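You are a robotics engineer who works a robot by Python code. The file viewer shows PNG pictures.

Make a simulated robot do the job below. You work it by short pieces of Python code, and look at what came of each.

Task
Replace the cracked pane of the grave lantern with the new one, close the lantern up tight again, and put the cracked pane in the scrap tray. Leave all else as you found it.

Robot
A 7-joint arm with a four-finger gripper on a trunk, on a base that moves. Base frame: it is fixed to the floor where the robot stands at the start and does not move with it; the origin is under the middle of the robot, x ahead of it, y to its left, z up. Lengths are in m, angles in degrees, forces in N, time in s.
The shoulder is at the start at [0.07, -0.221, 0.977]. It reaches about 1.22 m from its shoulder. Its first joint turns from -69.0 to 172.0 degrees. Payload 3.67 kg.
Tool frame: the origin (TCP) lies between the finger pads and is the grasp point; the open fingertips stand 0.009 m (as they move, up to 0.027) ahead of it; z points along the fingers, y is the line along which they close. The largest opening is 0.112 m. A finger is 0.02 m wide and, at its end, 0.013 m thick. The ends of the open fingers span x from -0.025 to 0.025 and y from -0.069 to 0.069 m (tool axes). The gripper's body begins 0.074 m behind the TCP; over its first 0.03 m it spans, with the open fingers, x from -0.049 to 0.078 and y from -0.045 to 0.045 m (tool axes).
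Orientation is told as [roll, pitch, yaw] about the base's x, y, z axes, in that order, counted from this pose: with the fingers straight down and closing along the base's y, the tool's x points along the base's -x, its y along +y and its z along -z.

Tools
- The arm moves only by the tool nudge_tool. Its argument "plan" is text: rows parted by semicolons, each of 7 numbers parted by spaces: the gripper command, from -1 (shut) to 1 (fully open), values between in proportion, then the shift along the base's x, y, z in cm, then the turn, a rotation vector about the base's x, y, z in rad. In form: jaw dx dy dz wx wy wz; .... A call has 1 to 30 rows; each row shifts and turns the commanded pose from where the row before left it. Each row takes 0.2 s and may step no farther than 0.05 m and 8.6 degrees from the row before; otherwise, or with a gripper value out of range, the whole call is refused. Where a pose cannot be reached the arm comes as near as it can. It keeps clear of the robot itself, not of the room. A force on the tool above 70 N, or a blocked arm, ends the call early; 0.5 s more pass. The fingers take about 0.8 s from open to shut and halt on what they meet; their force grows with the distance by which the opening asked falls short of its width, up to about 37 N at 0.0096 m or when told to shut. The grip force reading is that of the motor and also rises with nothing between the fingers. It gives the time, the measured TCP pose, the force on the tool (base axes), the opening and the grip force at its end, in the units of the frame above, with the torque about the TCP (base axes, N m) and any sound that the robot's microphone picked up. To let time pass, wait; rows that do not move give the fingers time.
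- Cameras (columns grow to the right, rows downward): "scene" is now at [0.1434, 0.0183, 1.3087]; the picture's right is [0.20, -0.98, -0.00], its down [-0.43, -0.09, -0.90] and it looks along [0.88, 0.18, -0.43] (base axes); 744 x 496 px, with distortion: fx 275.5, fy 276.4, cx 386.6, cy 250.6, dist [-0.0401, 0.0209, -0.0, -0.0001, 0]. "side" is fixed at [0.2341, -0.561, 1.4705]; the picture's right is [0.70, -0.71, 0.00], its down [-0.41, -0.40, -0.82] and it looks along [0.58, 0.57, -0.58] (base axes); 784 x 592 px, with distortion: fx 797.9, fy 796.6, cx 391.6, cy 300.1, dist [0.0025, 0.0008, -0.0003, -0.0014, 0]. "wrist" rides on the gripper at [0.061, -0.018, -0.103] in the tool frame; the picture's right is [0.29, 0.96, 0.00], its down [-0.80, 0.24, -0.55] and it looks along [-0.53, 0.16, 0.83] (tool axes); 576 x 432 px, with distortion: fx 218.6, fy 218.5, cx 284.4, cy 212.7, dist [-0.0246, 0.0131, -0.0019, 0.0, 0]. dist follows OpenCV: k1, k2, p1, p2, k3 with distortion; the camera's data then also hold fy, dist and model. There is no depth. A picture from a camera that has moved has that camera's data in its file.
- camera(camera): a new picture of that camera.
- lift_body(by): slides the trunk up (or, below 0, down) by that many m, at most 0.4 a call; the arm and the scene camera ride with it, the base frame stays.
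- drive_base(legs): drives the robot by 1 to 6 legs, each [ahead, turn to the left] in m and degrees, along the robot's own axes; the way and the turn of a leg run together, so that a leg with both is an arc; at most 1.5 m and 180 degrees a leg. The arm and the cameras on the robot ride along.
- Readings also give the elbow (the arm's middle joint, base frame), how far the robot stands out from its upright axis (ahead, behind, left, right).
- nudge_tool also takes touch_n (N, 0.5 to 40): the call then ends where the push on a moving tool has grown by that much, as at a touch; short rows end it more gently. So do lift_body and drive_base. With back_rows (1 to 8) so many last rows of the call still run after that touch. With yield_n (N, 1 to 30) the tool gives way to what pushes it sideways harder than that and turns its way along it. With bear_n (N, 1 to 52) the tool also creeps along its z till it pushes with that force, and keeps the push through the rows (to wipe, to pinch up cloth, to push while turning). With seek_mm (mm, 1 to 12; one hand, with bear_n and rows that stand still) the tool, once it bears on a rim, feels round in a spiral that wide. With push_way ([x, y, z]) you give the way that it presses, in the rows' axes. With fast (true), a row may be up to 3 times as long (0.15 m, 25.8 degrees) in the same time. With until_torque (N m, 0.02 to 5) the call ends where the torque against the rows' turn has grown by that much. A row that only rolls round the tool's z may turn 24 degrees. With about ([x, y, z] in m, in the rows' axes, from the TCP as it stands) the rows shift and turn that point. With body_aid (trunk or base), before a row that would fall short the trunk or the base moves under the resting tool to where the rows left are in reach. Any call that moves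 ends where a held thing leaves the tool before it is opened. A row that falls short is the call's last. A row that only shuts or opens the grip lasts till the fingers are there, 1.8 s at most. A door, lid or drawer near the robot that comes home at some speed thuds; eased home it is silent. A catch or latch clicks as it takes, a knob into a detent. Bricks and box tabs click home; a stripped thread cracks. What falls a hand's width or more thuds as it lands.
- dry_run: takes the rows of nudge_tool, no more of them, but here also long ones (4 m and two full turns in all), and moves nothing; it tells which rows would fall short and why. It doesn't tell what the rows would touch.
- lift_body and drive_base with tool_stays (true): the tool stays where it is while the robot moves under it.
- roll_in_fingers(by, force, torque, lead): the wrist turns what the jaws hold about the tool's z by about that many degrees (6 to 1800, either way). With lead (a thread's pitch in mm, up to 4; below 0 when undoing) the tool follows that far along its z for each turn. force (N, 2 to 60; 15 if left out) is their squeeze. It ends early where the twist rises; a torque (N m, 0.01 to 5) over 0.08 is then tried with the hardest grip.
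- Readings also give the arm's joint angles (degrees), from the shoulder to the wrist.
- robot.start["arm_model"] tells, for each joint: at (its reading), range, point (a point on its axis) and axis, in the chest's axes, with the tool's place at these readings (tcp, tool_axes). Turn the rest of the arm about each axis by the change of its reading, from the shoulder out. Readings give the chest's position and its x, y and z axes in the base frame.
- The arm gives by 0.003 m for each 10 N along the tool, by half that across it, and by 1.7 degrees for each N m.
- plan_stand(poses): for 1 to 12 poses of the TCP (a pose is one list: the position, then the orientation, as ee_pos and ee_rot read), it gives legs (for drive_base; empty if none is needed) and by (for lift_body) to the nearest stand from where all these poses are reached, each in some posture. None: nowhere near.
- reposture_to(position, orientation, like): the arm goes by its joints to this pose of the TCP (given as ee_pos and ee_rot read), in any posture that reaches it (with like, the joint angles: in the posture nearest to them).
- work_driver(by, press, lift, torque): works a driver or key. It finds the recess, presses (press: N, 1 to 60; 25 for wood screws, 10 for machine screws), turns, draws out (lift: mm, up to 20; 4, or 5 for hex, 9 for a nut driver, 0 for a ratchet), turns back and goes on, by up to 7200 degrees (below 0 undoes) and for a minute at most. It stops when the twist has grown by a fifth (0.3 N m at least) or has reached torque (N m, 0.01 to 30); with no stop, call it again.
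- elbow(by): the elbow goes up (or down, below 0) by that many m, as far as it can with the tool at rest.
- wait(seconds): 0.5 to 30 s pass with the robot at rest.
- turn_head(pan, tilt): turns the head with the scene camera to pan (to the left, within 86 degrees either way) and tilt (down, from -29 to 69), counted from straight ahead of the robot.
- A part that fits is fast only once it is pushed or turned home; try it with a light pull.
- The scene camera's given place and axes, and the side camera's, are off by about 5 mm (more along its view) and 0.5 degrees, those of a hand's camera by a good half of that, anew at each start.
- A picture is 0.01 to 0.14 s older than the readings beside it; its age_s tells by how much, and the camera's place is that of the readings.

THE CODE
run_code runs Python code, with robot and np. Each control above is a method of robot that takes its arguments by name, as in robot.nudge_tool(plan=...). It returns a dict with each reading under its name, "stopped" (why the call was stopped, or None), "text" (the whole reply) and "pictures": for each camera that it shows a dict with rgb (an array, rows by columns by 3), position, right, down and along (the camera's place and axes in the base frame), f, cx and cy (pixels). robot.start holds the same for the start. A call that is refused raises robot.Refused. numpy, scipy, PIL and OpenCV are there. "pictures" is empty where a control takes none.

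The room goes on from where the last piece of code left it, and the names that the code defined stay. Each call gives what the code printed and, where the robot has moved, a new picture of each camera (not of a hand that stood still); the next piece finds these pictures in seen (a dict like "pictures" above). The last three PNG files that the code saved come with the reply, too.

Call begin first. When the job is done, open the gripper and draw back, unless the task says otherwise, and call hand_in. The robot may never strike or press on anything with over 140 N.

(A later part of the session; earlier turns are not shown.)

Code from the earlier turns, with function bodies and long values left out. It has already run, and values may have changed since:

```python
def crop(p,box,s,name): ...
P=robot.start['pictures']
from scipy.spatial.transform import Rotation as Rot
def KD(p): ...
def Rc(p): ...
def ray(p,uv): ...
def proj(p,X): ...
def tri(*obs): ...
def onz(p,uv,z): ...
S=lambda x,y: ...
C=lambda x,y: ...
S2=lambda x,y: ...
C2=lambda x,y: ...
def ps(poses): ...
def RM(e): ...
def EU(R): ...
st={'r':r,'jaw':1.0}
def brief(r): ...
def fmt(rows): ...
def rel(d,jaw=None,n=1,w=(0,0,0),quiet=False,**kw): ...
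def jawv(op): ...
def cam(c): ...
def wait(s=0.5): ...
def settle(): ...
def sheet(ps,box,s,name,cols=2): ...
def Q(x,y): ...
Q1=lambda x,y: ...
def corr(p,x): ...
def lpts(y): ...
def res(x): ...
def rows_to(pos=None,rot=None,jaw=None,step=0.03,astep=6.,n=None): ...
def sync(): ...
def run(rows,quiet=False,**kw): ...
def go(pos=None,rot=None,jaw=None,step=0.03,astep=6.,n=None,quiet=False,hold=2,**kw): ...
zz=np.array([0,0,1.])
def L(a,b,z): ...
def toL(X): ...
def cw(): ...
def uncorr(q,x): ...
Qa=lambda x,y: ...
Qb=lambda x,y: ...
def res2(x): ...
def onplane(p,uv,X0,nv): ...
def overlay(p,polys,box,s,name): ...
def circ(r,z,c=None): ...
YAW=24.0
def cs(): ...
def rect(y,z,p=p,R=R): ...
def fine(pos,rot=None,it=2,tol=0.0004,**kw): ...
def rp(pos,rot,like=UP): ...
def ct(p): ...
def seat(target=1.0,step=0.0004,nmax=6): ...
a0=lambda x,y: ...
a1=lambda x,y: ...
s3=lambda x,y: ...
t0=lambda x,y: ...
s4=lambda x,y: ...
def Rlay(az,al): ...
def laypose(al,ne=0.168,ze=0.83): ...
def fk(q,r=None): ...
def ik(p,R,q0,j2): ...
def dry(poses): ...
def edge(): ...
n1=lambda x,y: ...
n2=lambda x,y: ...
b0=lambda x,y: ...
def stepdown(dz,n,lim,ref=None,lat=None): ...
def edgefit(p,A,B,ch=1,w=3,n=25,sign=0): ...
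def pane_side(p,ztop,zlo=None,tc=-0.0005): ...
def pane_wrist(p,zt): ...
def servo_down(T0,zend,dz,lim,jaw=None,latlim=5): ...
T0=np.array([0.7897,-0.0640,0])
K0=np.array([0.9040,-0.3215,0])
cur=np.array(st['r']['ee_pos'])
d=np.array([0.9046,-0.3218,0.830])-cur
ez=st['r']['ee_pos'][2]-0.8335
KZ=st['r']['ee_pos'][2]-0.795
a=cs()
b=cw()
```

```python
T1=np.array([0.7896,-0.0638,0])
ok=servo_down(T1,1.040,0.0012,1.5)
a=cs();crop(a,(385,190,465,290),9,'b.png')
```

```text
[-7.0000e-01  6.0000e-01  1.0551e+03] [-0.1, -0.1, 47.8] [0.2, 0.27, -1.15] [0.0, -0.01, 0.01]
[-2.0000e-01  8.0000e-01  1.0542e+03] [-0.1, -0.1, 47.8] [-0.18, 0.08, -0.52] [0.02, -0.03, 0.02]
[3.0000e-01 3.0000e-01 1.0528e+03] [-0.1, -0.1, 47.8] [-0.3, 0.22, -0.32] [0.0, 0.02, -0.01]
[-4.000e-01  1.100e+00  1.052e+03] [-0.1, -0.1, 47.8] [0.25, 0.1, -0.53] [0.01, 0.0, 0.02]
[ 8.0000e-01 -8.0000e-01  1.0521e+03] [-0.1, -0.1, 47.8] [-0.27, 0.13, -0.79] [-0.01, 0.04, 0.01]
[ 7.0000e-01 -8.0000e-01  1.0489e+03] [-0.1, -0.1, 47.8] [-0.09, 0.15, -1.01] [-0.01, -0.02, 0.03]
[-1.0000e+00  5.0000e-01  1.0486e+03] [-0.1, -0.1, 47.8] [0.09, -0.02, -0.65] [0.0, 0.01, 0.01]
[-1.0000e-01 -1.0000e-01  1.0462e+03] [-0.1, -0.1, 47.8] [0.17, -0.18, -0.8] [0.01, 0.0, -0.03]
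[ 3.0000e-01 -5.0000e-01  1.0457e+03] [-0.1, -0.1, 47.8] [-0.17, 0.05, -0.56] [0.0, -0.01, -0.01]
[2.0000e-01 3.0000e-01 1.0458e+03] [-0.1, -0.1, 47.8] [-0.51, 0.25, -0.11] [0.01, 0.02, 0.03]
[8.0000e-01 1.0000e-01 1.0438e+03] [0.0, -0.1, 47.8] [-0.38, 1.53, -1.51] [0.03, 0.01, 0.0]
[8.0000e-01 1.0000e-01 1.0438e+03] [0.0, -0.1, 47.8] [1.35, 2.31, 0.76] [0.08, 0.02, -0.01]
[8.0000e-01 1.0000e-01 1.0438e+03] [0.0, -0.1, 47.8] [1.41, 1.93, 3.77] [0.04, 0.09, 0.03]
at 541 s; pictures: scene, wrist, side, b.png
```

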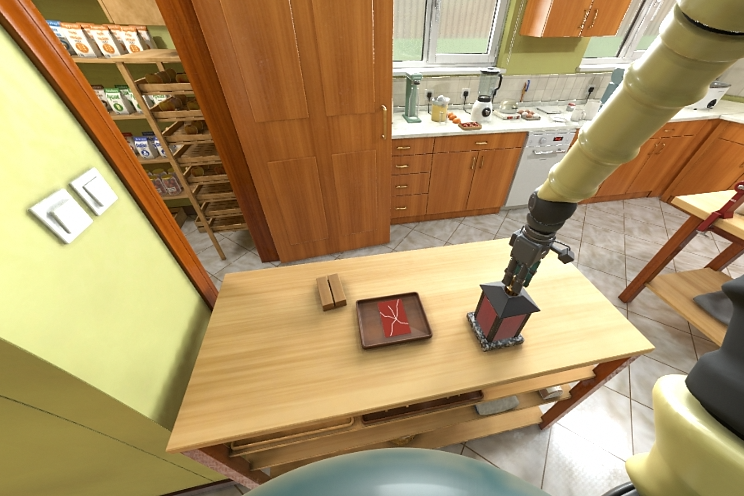

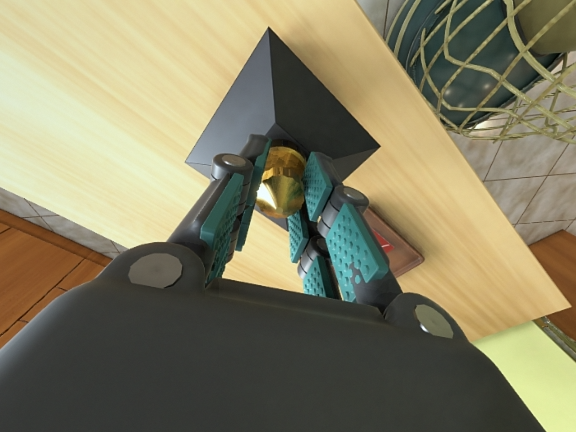

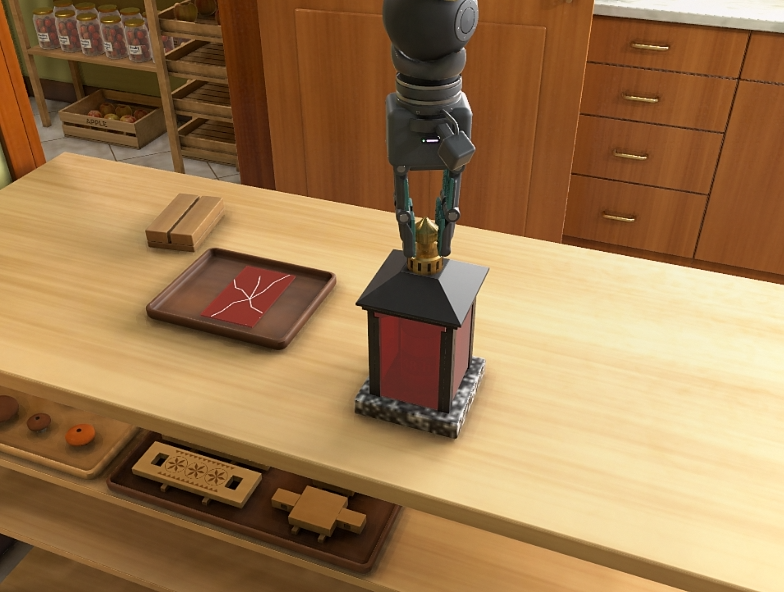

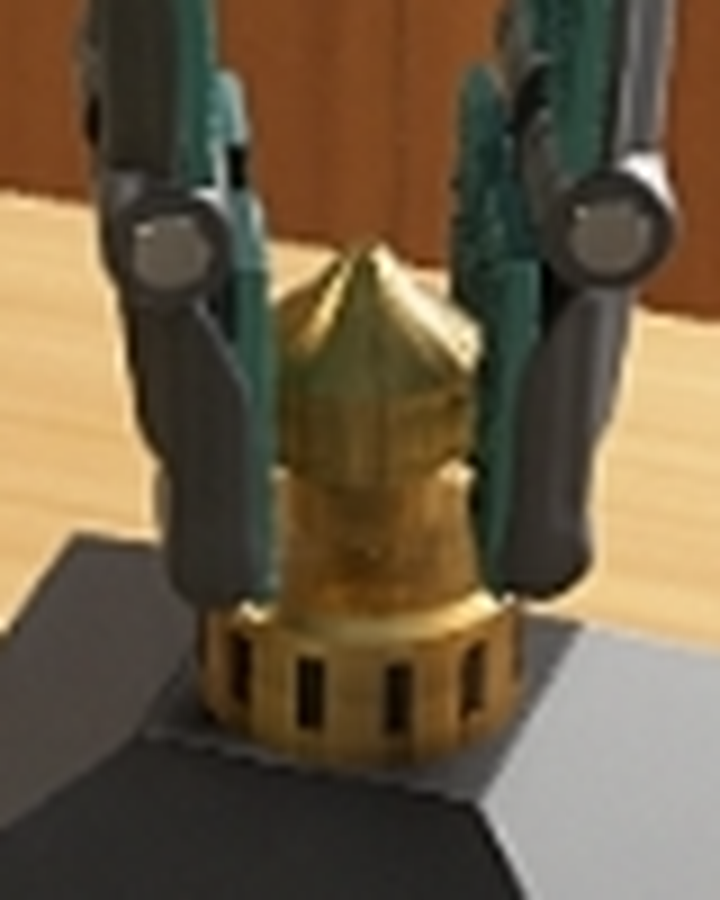

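```python
run([[st['jaw'],0.02,0.035,0.02,0,0,0]]+[[st['jaw'],0,0,0,0,0,0]]*2)
for i in range(3):
    r=run([[st['jaw'],0,0,-0.1*45/360/6,0,0,-np.radians(45/6)]]*6+[[st['jaw'],0,0,0,0,0,0]]*2,until_torque=0.15)
    if r['stopped']: break
print(r['joint angles'])
r=run([[st['jaw'],0,0,0.1,0,0,0]]*2+[[st['jaw'],0,0,0,0,0,0]]*3)
```

```text
t 541.5 pos [0.7904, -0.0637, 1.0438] rot [-0.1, -0.1, 47.8] F [-0.1, -1.6, 3.4] T [0.02, 0.02, 0.02] open 0.0257 ff 25.5 stop None
   > mean force: [-0.17, -1.06, 3.45]
   > joints allow a turn about the tool's z of: [190.0, -180.0]
t 543.2 pos [0.7904, -0.0635, 1.0437] rot [0.0, 0.1, 2.9] F [-1.2, 1.1, 2.1] T [0.01, 0.05, 0.03] open 0.0257 ff 26.7 stop None
   > mean force: [-0.14, -1.26, 2.87]
   > joints allow a turn about the tool's z of: [140.0, -230.0]
t 544.9 pos [0.7904, -0.0634, 1.0436] rot [0.1, 0.0, -42.0] F [-0.9, 2.1, 3.0] T [-0.02, 0.01, 0.04] open 0.0257 ff 26.2 stop None
   > mean force: [-1.03, 0.72, 2.75]
   > joints allow a turn about the tool's z of: [100.0, -270.0]
t 546.6 pos [0.7906, -0.0633, 1.0435] rot [0.0, 0.1, -87.1] F [-1.0, 1.7, 4.1] T [0.01, 0.03, 0.04] open 0.0257 ff 26.5 stop None
   > mean force: [-0.39, 1.46, 3.89]
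   > joints allow a turn about the tool's z of: [50.0, -320.0]
[141.5, -7.7, -33.8, 124.3, 48.8, -35.3, 42.2]
t 547.7 pos [0.7906, -0.0633, 1.0435] rot [0.1, 0.1, -87.1] F [1.7, 2.2, -2.0] T [0.01, -0.07, 0.01] open 0.0257 ff 26.3 stop None
   > mean force: [1.78, 1.97, -2.06]
   > joints allow a turn about the tool's z of: [50.0, -320.0]
at 548 s; pictures: scene, wrist, side
```

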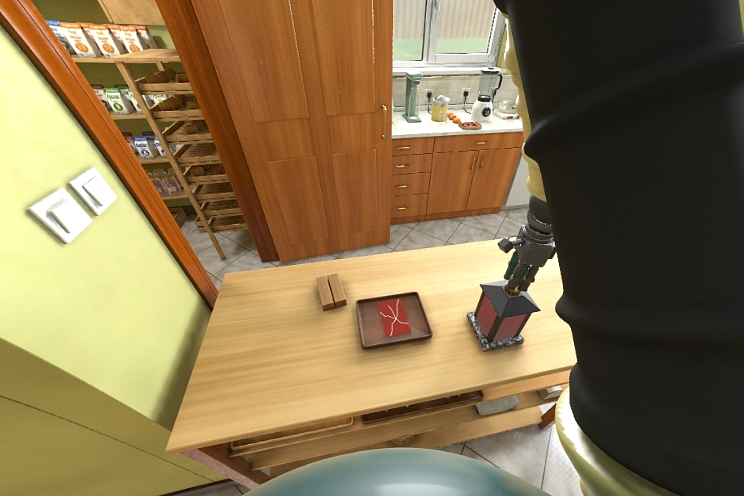

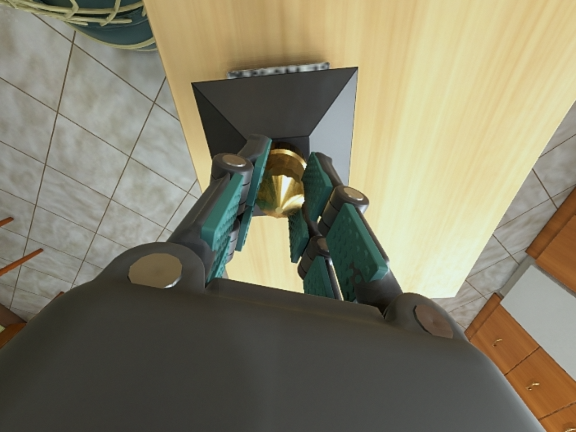

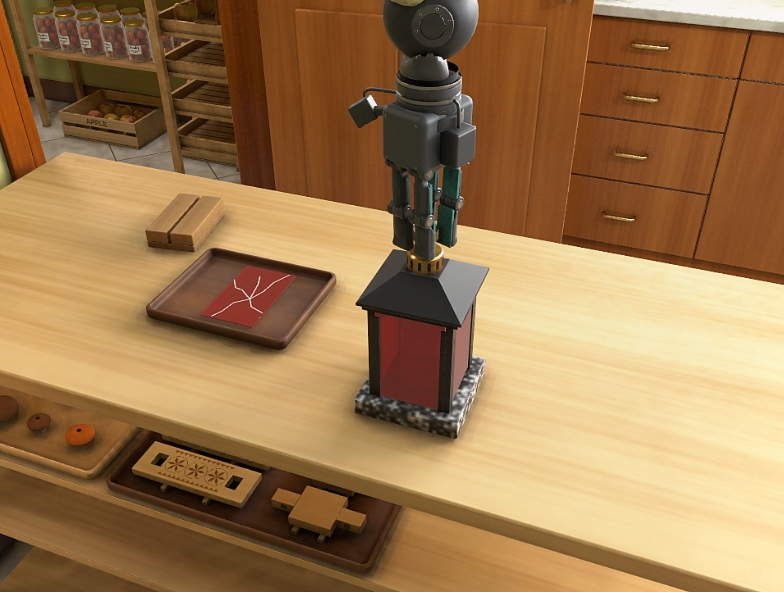

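```python
run([[st['jaw'],0.02,0.02,-0.08,0,0,0]]+[[jawv(0.038),0,0,0,0,0,0]]*4,quiet=True)
run([[st['jaw'],0,0,0,0,0,np.radians(135/18)]]*18+[[st['jaw'],0,0,0,0,0,0]]*2); print(st['r']['joint angles'])
e=np.array([0.7902,-0.0636,1.043])-np.array(st['r']['ee_pos'])
run([[st['jaw'],*(e*70),0,0,0]]+[[st['jaw'],0,0,0,0,0,0]]*2)
r=robot.roll_in_fingers(by=1080,force=15,lead=1.0); st['r']=r; brief(r); sync(); st['jaw']=jawv(0.039)
a=cs();sheet([P['side'],a],(400,200,450,280),12,'a.png')
```

```text
t 553.6 pos [0.7893, -0.0649, 1.0426] rot [0.2, 0.0, 48.2] F [0.0, -0.1, 0.7] T [0.0, 0.02, -0.03] open 0.0381 ff 0.0 stop None
   > mean force: [0.33, 0.24, -0.16]
   > joints allow a turn about the tool's z of: [190.0, -180.0]
[152.2, 14.1, -19.3, 124.3, -6.7, -25.1, -43.6]
t 554.3 pos [0.7895, -0.0632, 1.0428] rot [0.2, 0.0, 48.2] F [-0.1, 0.0, -0.8] T [0.01, 0.04, -0.01] open 0.0381 ff 0.1 stop None
   > mean force: [0.23, 0.17, 0.0]
   > joints allow a turn about the tool's z of: [190.0, -180.0]
t 613.7 pos [0.7898, -0.0641, 1.041] rot [0.2, 0.8, -124.1] F [-0.8, 0.6, -0.1] T [0.01, 0.03, -0.01] open 0.038 ff 0.1 stop None
   > mean force: [0.25, 0.03, -0.18]
   > fingers rolled: 1070.0
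   > strokes: 7
at 614 s; pictures: scene, wrist, side, a.png
```

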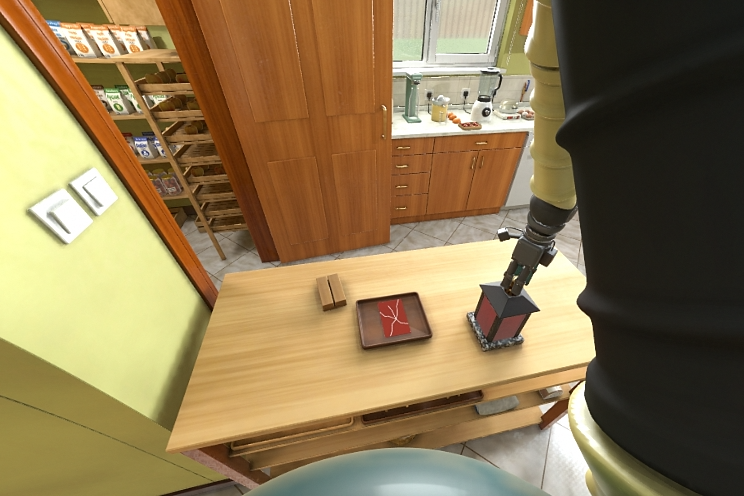

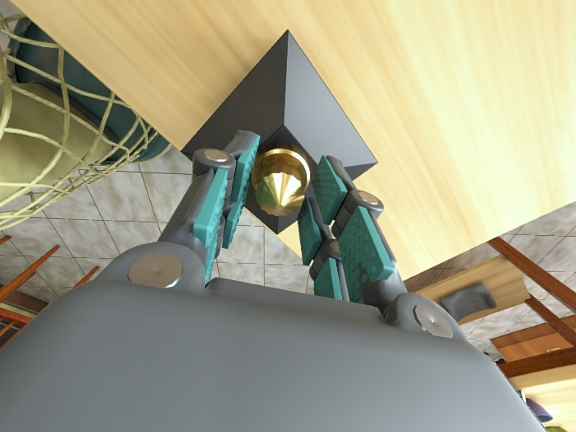

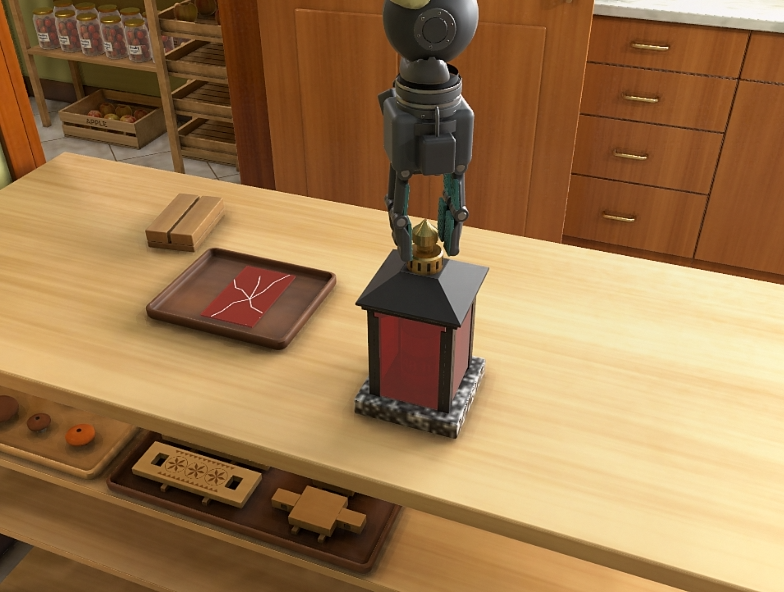

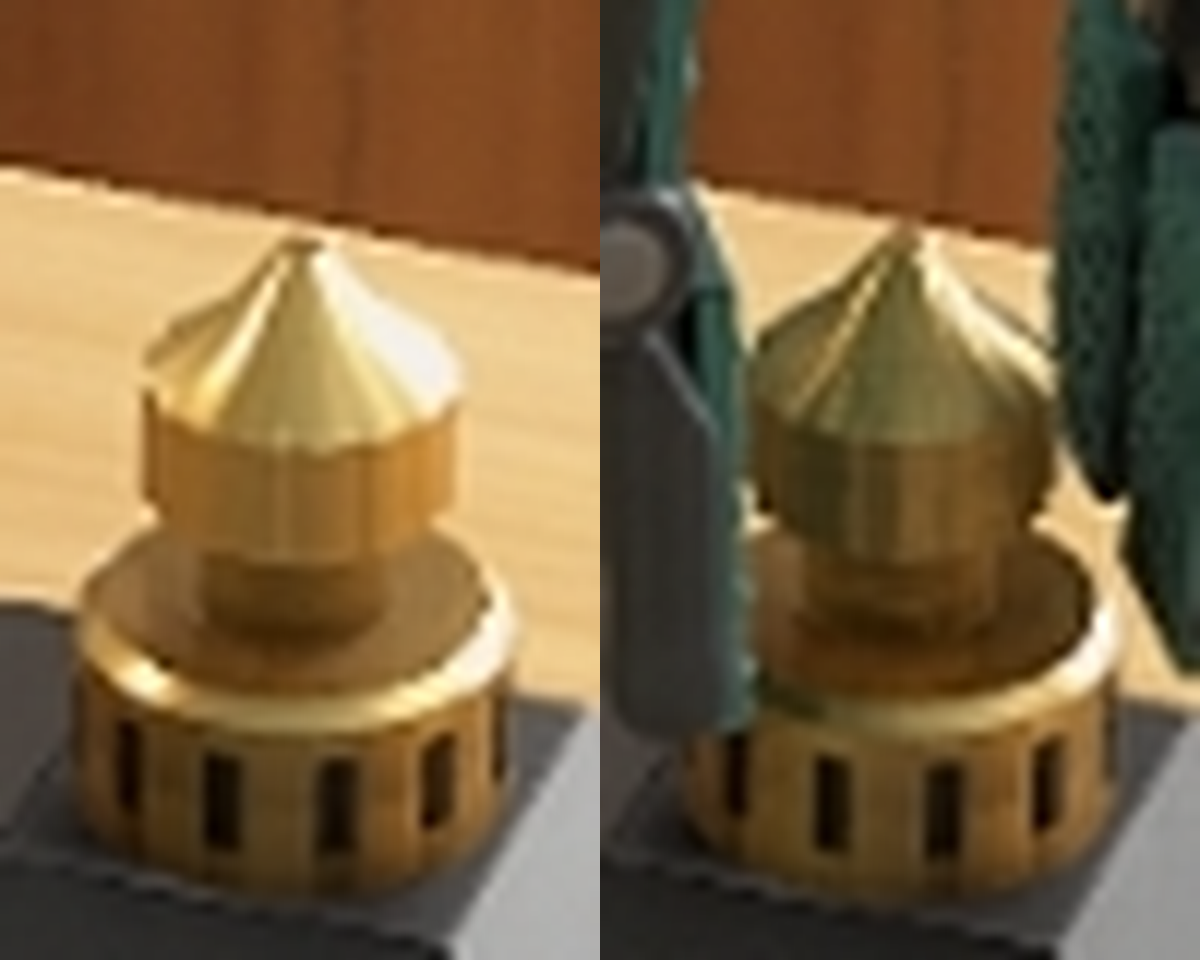

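```python
TC=np.array([0.7902,-0.0636,1.040])
go(TC,[0,0,-30],quiet=True,hold=0); go(TC,[0,0,75],quiet=True)
def centre():
    e=TC-np.array(st['r']['ee_pos']);w=Rot.from_matrix(RM([0,0,st['r']['ee_rot'][2]])@RM(st['r']['ee_rot']).T).as_rotvec()
    run([[st['jaw'],*(e*70),*(w*0.7)]]+[[st['jaw'],0,0,0,0,0,0]]*2)
centre()
def gripk():
    r=run([[jawv(o),0,0,0,0,0,0] for o in (0.033,0.029,0.024,0.017,0.017,0.017,0.017)])
    F=np.array(r['mean force']);run([[st['jaw'],*(F*np.array([.012,.012,0])),0,0,0]]+[[st['jaw'],0,0,0,0,0,0]]*3)
gripk()
def tighten(total,step,lim):
    for i in range(int(total/step)):
        r=run([[st['jaw'],0,0,-0.1*step/360/3,0,0,-np.radians(step/3)]]*3+[[st['jaw'],0,0,0,0,0,0]]*2,quiet=True)
        print(r['ee_rot'],r['ee_pos'][2],r['mean force'],r['wrist_torque'])
        if r['stopped'] or r['wrist_torque'][2]>lim: return True
    return False
done=tighten(160,10,0.11)
print(st['r']['joint angles'])
a=cs();sheet([P['side'],a],(345,200,505,445),4,'a.png')
```

```text
t 622.1 pos [0.7901, -0.0634, 1.0411] rot [0.1, 0.0, 74.8] F [0.1, 0.1, -1.2] T [-0.01, -0.02, 0.03] open 0.038 ff 0.1 stop None
   > mean force: [-0.07, -0.28, 0.19]
   > joints allow a turn about the tool's z of: [270.0, -160.0]
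t 624.5 pos [0.7896, -0.0645, 1.0406] rot [0.2, 0.0, 74.8] F [-3.2, 0.6, 0.6] T [0.14, 0.04, 0.01] open 0.0255 ff 27.6 stop None
   > mean force: [-2.38, 0.38, 0.54]
   > joints allow a turn about the tool's z of: [270.0, -160.0]
t 625.4 pos [0.7896, -0.0645, 1.0406] rot [0.2, 0.1, 74.6] F [-3.4, 1.4, 1.4] T [0.1, 0.06, -0.03] open 0.0255 ff 27.3 stop None
   > mean force: [-3.51, 0.61, 1.28]
   > joints allow a turn about the tool's z of: [270.0, -160.0]
[0.1, 0.0, 64.8] 1.0406 [-1.69, 0.95, 0.67] [-0.01, -0.03, 0.01]
[0.1, 0.0, 54.9] 1.0406 [-0.97, 2.16, 0.6] [0.0, -0.01, 0.01]
[0.2, 0.0, 44.9] 1.0405 [-1.35, 0.9, 0.8] [-0.01, -0.04, 0.0]
[0.2, 0.0, 35.1] 1.0405 [-0.48, -1.45, 0.87] [0.01, 0.0, 0.01]
[0.2, 0.0, 24.9] 1.0405 [-4.18, 0.14, 0.19] [-0.01, -0.04, 0.04]
[0.2, -0.1, 14.8] 1.0405 [-1.07, 1.37, 0.31] [-0.01, -0.01, -0.03]
[0.2, 0.0, 5.1] 1.0404 [-0.71, 1.08, 0.93] [-0.02, 0.03, 0.02]
[0.2, 0.0, -5.0] 1.0404 [-1.54, 2.08, 0.36] [-0.02, -0.02, 0.01]
[0.0, 0.1, -15.0] 1.0404 [-3.98, -0.22, 0.14] [-0.02, 0.06, 0.03]
[0.1, 0.0, -25.1] 1.0404 [-1.88, 1.17, 0.21] [-0.02, -0.02, 0.05]
[0.0, -0.1, -35.2] 1.0403 [-3.73, 0.27, -0.13] [-0.04, -0.05, 0.05]
[0.0, 0.2, -45.2] 1.0403 [-3.99, 1.29, 0.23] [0.0, 0.0, 0.0]
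[0.1, 0.1, -55.0] 1.0403 [-4.47, -0.01, 0.15] [-0.04, -0.03, -0.01]
[0.1, 0.1, -65.0] 1.0403 [-2.2, 1.55, 0.05] [0.01, 0.02, 0.04]
[0.1, 0.2, -75.3] 1.0402 [-1.9, 0.59, -0.13] [-0.02, 0.02, 0.01]
[0.1, 0.1, -85.1] 1.0402 [-1.31, -2.54, 0.71] [-0.02, 0.01, 0.04]
[146.5, 1.3, -27.0, 124.4, 30.3, -27.8, 56.3]
at 643 s; pictures: scene, wrist, side, a.png
```

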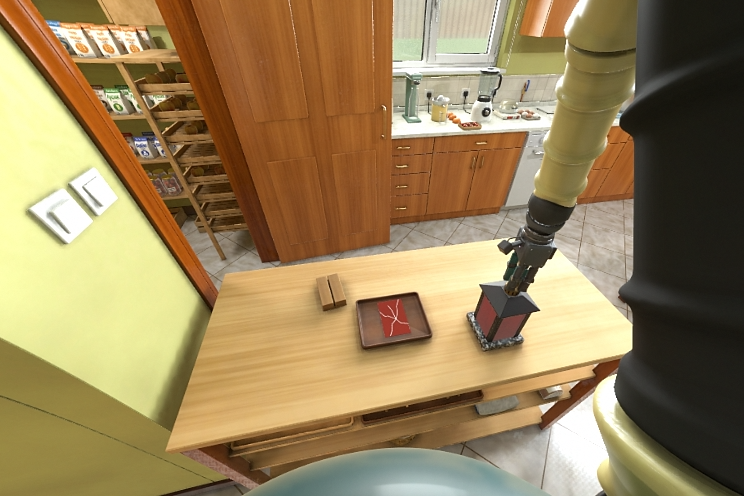

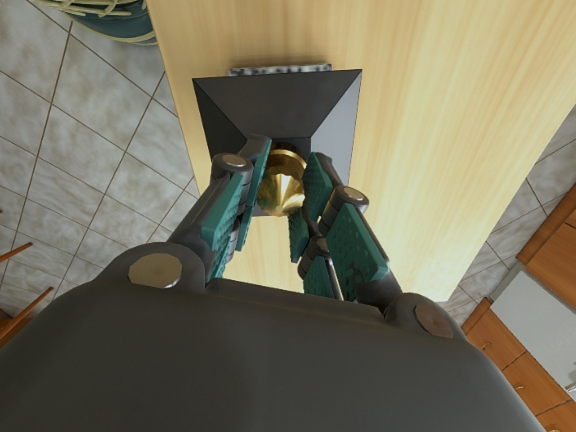

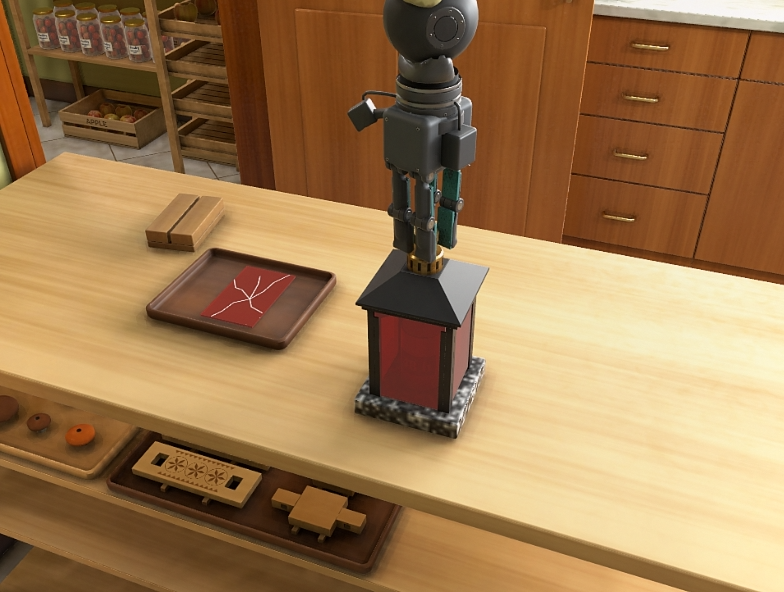

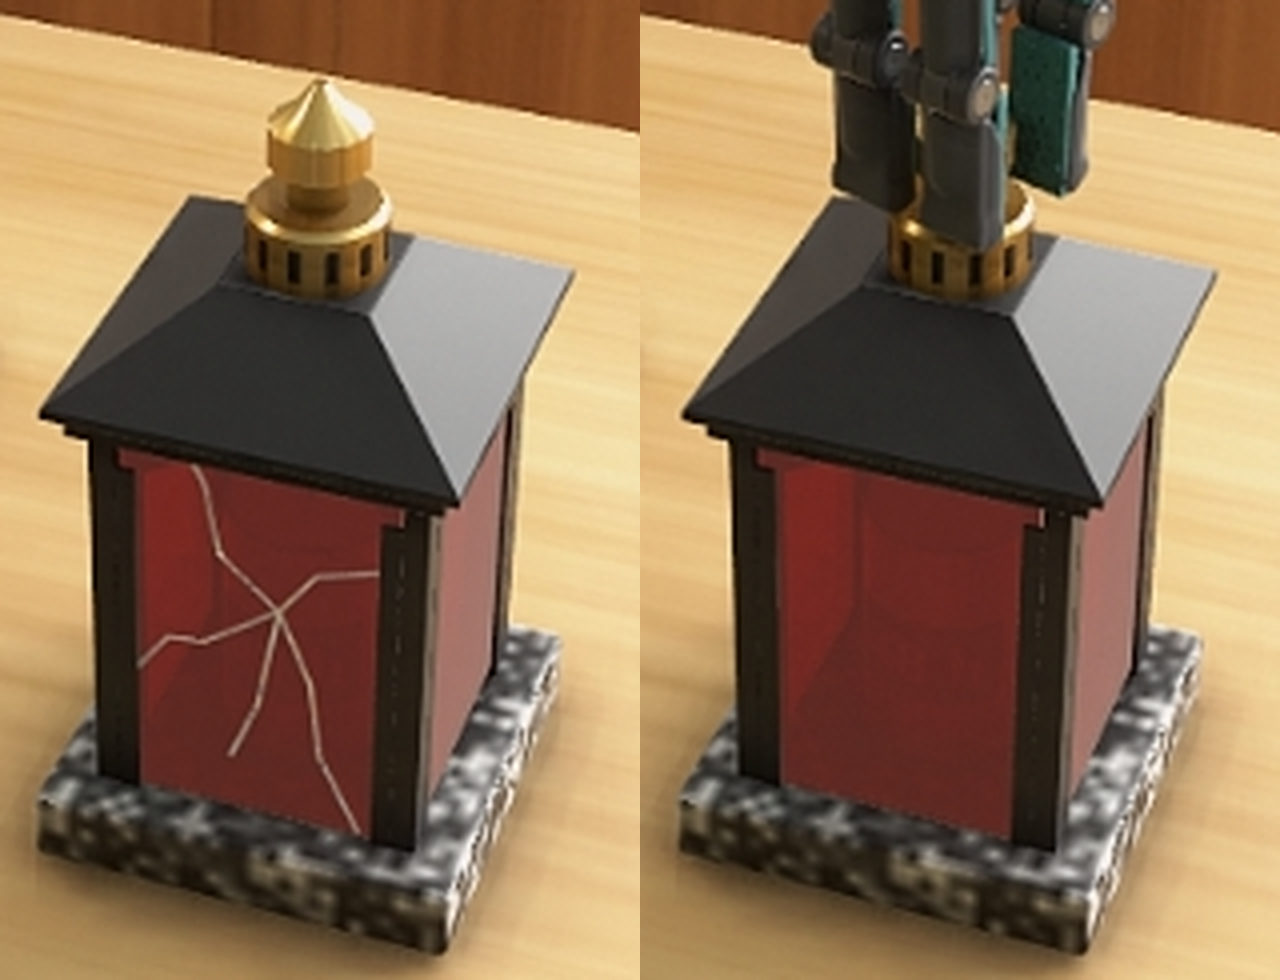

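```python
def regrip(back):
    run([[jawv(0.038),0,0,0,0,0,0]]*4,quiet=True)
    n=int(np.ceil(back/7.5))
    run([[st['jaw'],-0.03/n,0,0,0,0,np.radians(back/n)]]*n+[[st['jaw'],0,0,0,0,0,0]]*2,quiet=True)
    gripk()
regrip(160)
done=tighten(160,8,0.10)
print(st['r']['joint angles'])
```

```text
t 651.2 pos [0.7887, -0.0636, 1.0415] rot [0.1, 0.0, 74.5] F [-3.4, 1.3, 0.8] T [0.0, 0.08, -0.04] open 0.0256 ff 29.2 stop None
   > mean force: [-2.17, 0.5, 0.6]
   > joints allow a turn about the tool's z of: [270.0, -160.0]
t 652.1 pos [0.7887, -0.0636, 1.0415] rot [0.1, 0.0, 74.5] F [-3.2, 0.2, 1.3] T [0.03, 0.13, -0.04] open 0.0256 ff 28.6 stop None
   > mean force: [-3.57, 0.46, 0.82]
   > joints allow a turn about the tool's z of: [270.0, -160.0]
[0.1, 0.0, 67.1] 1.0415 [-1.15, -1.61, -0.17] [0.02, -0.02, -0.04]
[0.1, -0.1, 59.1] 1.0415 [-0.59, -1.2, 1.25] [-0.03, -0.02, 0.01]
[0.2, -0.1, 51.0] 1.0415 [-1.46, 1.79, 0.67] [-0.02, -0.05, 0.0]
[0.1, -0.1, 42.9] 1.0415 [-1.08, 1.6, 1.5] [-0.03, -0.01, 0.02]
[0.1, -0.1, 34.7] 1.0414 [-1.21, -1.43, -0.44] [-0.02, -0.05, 0.02]
[0.1, -0.1, 27.0] 1.0414 [-2.37, 0.81, 0.43] [-0.03, 0.0, 0.04]
[0.1, -0.1, 18.8] 1.0414 [-0.85, -0.93, -0.3] [0.01, -0.02, 0.0]
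[0.2, 0.0, 10.9] 1.0414 [-0.79, -2.8, 1.13] [-0.01, -0.01, 0.07]
[0.1, -0.1, 3.0] 1.0414 [-0.99, -2.77, -0.11] [0.01, -0.03, 0.03]
[0.1, -0.1, -5.1] 1.0414 [-1.21, -2.57, 0.03] [0.01, -0.01, 0.05]
[0.1, 0.1, -13.1] 1.0414 [-1.09, -3.3, 0.21] [-0.05, -0.02, 0.11]
[151.5, 12.5, -20.0, 124.4, -2.1, -24.6, 13.6]
at 665 s; pictures: scene, wrist, side
```

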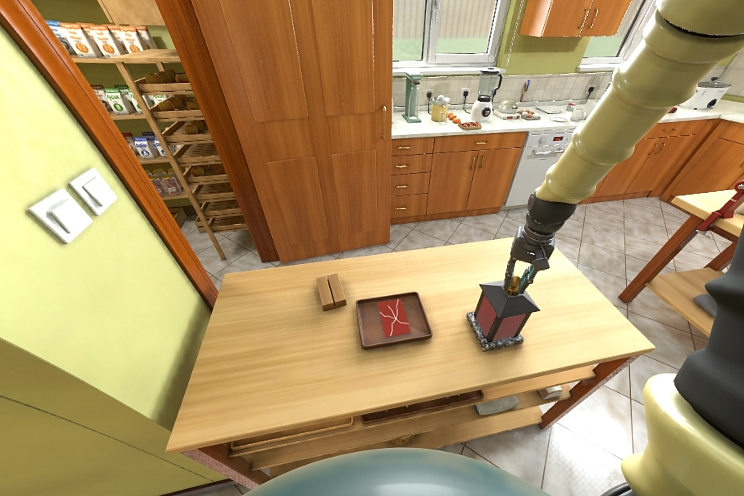

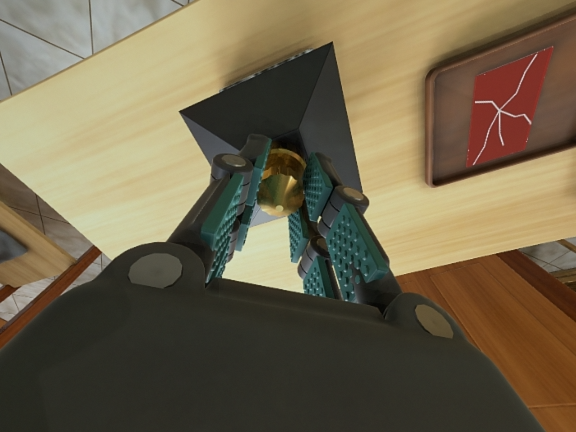

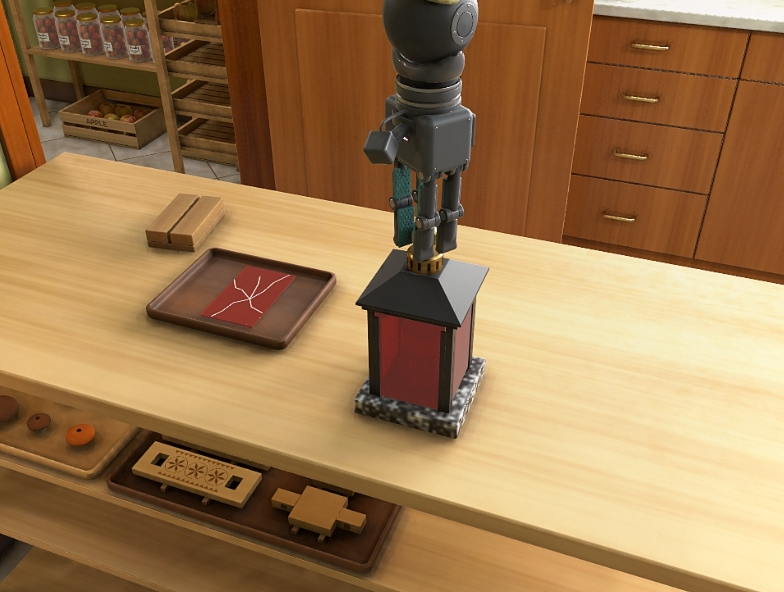

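```python
hist=[]
for i in range(14):
    r=run([[st['jaw'],0,0,0,0,0,-np.radians(1.5)]]*2+[[st['jaw'],0,0,0,0,0,0]]*2,quiet=True)
    tz=[r['wrist_torque'][2]]
    for k in range(2):
        r=run([[st['jaw'],0,0,0,0,0,0]],quiet=True);tz.append(r['wrist_torque'][2])
    hist.append(np.mean(tz));print(r['ee_rot'],r['ft_force'],tz,round(hist[-1],3),[l for l in r['text'].split('\n') if 'sound' in l.lower()])
    if hist[-1]>0.21 or r['stopped']: break
    if i>=5 and hist[-1]<hist[-5]+0.005: break
a=cs();sheet([P['side'],a],(345,200,505,445),4,'a.png')
```

```text
[0.1, 0.0, -16.2] [-0.4, -3.4, -1.1] [0.13, 0.09, 0.1] 0.107 []
[0.2, 0.0, -19.2] [-0.6, -3.4, -0.9] [0.09, 0.08, 0.08] 0.083 []
[0.2, 0.0, -22.1] [-0.9, -2.1, -0.1] [0.12, 0.09, 0.07] 0.093 []
[0.2, 0.1, -25.1] [-0.4, -2.8, 0.1] [0.12, 0.06, 0.1] 0.093 []
[0.2, 0.0, -28.0] [-1.0, -3.2, -0.5] [0.15, 0.11, 0.09] 0.117 []
[0.3, -0.2, -31.1] [-1.2, -3.1, -0.6] [0.15, 0.09, 0.09] 0.11 []
[0.1, 0.4, -33.8] [-1.6, 0.7, -1.2] [0.16, 0.15, 0.07] 0.127 []
[0.1, 0.0, -37.1] [-0.7, -2.9, -0.7] [0.15, 0.14, 0.05] 0.113 []
[0.0, 0.1, -40.2] [-1.5, 2.0, 0.3] [0.24, 0.18, 0.08] 0.167 []
[-0.1, 0.1, -43.0] [-0.8, -1.7, -0.2] [0.2, 0.16, 0.08] 0.147 []
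[0.0, 0.1, -46.0] [-2.1, -1.9, 0.1] [0.21, 0.16, 0.1] 0.157 []
[0.1, 0.1, -49.0] [-1.8, 0.6, -0.7] [0.18, 0.13, 0.09] 0.133 []
[0.1, 0.1, -52.0] [-1.6, -3.3, 0.8] [0.18, 0.15, 0.09] 0.14 []
at 684 s; pictures: scene, wrist, side, a.png
```

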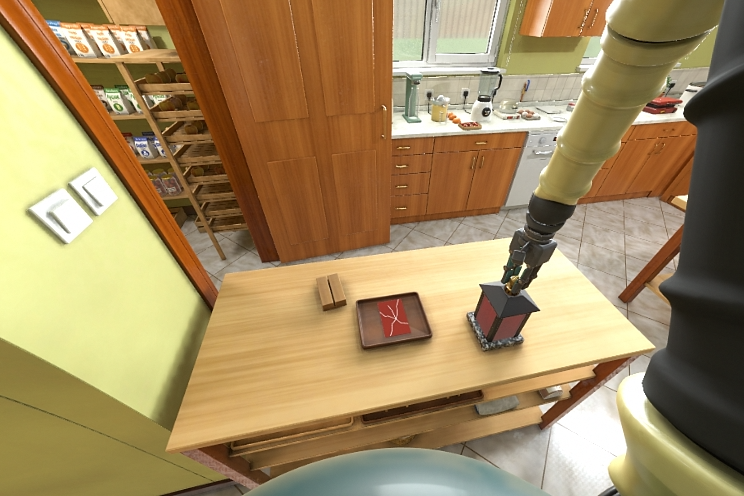

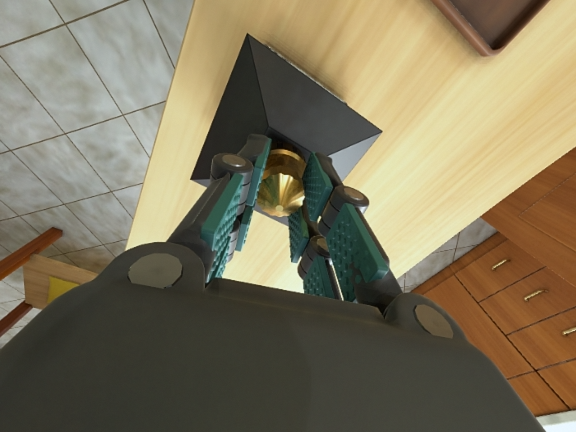

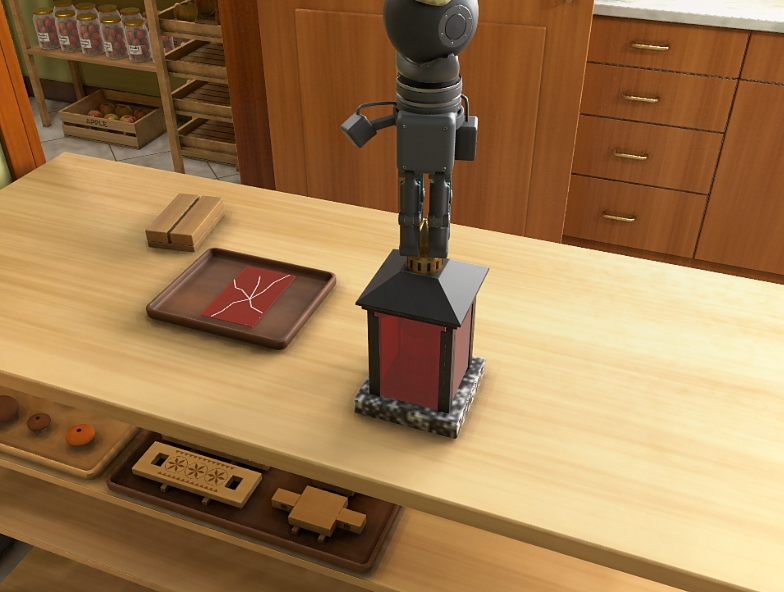

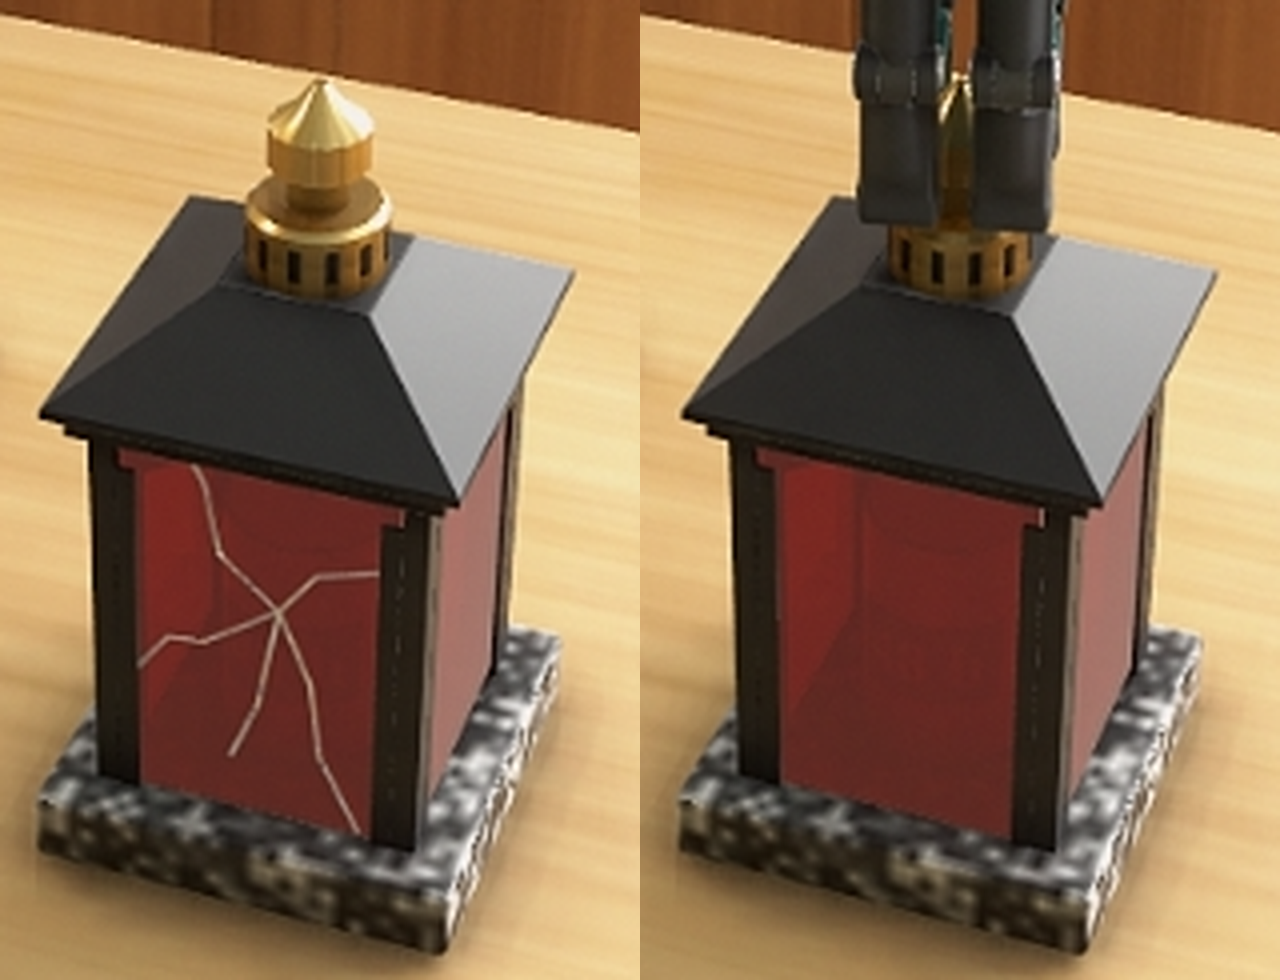

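```python
k0=cw()
r=run([[st['jaw'],0,0,0,0,0,-np.radians(2.5)]]*4,until_torque=0.25)
k1=cw()
sheet([k0,k1],(250,160,312,224),11,'a.png')
```

```text
t 686.3 pos [0.7888, -0.0634, 1.0413] rot [-0.1, 0.1, -61.8] F [-1.2, -2.1, 0.1] T [0.01, -0.03, 0.29] open 0.0256 ff 29.7 stop None
   > joints allow a turn about the tool's z of: [130.0, -290.0]
at 686 s; pictures: scene, wrist, side, a.png
```

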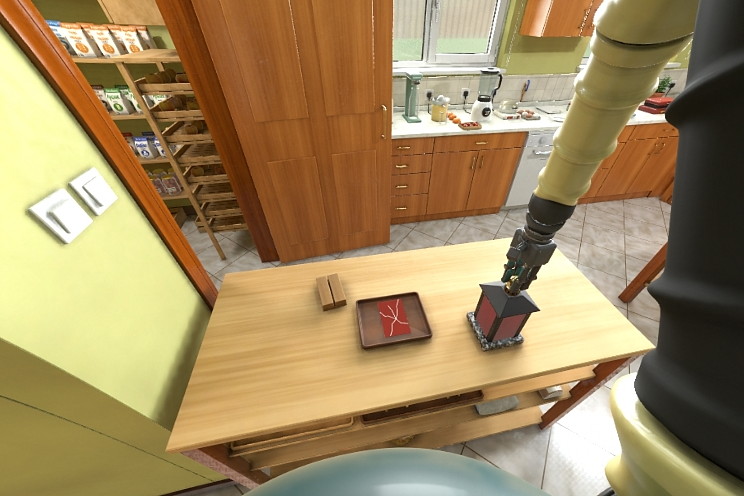

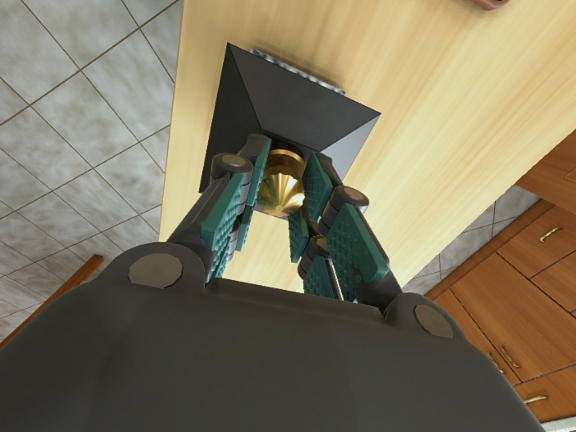

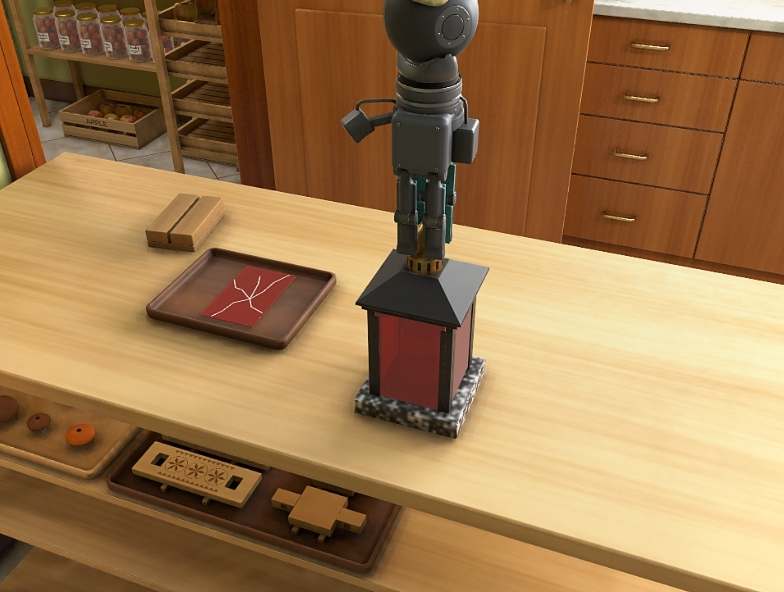

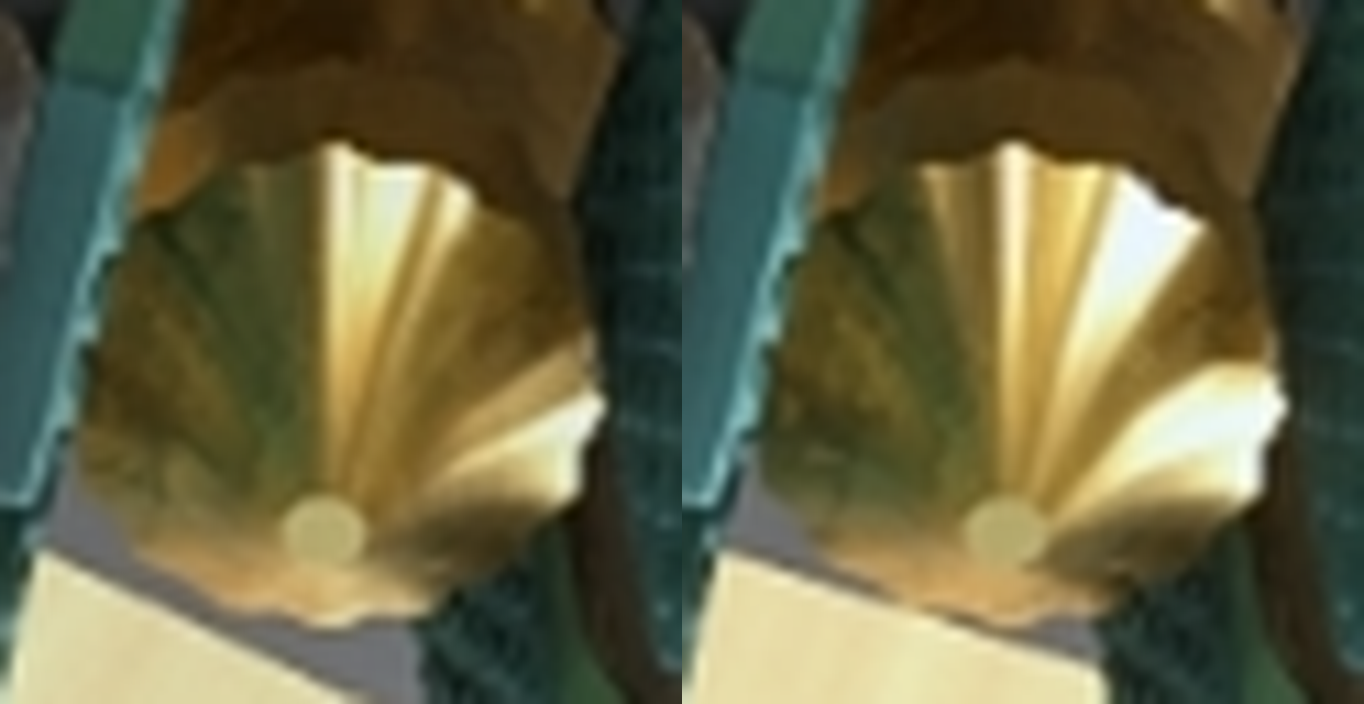

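```python
run([[jawv(0.045),0,0,0,0,0,0]]*5)
rel([0,0,0.07],n=7,quiet=True)
sync()
go(L(-0.02,0,1.15),[0,0,YAW],jaw=1,quiet=True,hold=0)
go(L(-0.10,-0.16,1.25),[0,0,YAW])
a=cs();sheet([P['side'],a],(345,200,505,445),4,'a.png')
sheet([P['side'],a],(400,210,450,280),12,'b.png')
sheet([P['side'],a],(130,125,350,360),3.3,'c.png')
```

```text
t 688.3 pos [0.7887, -0.0632, 1.0416] rot [0.0, 0.2, -62.3] F [0.0, 0.7, 0.7] T [0.02, 0.04, 0.0] open 0.0452 ff 0.0 stop None
   > mean force: [-0.16, -0.33, -0.31]
   > joints allow a turn about the tool's z of: [130.0, -290.0]
t 695.6 pos [0.763, -0.2516, 1.2491] rot [0.0, -0.2, 24.2] F [0.4, 0.3, -0.1] T [0.01, 0.0, 0.03] open 0.1118 ff 0.1 stop None
   > mean force: [-0.21, -0.78, 0.32]
   > joints allow a turn about the tool's z of: [280.0, -120.0]
at 696 s; pictures: scene, wrist, side, a.png, b.png, c.png
```

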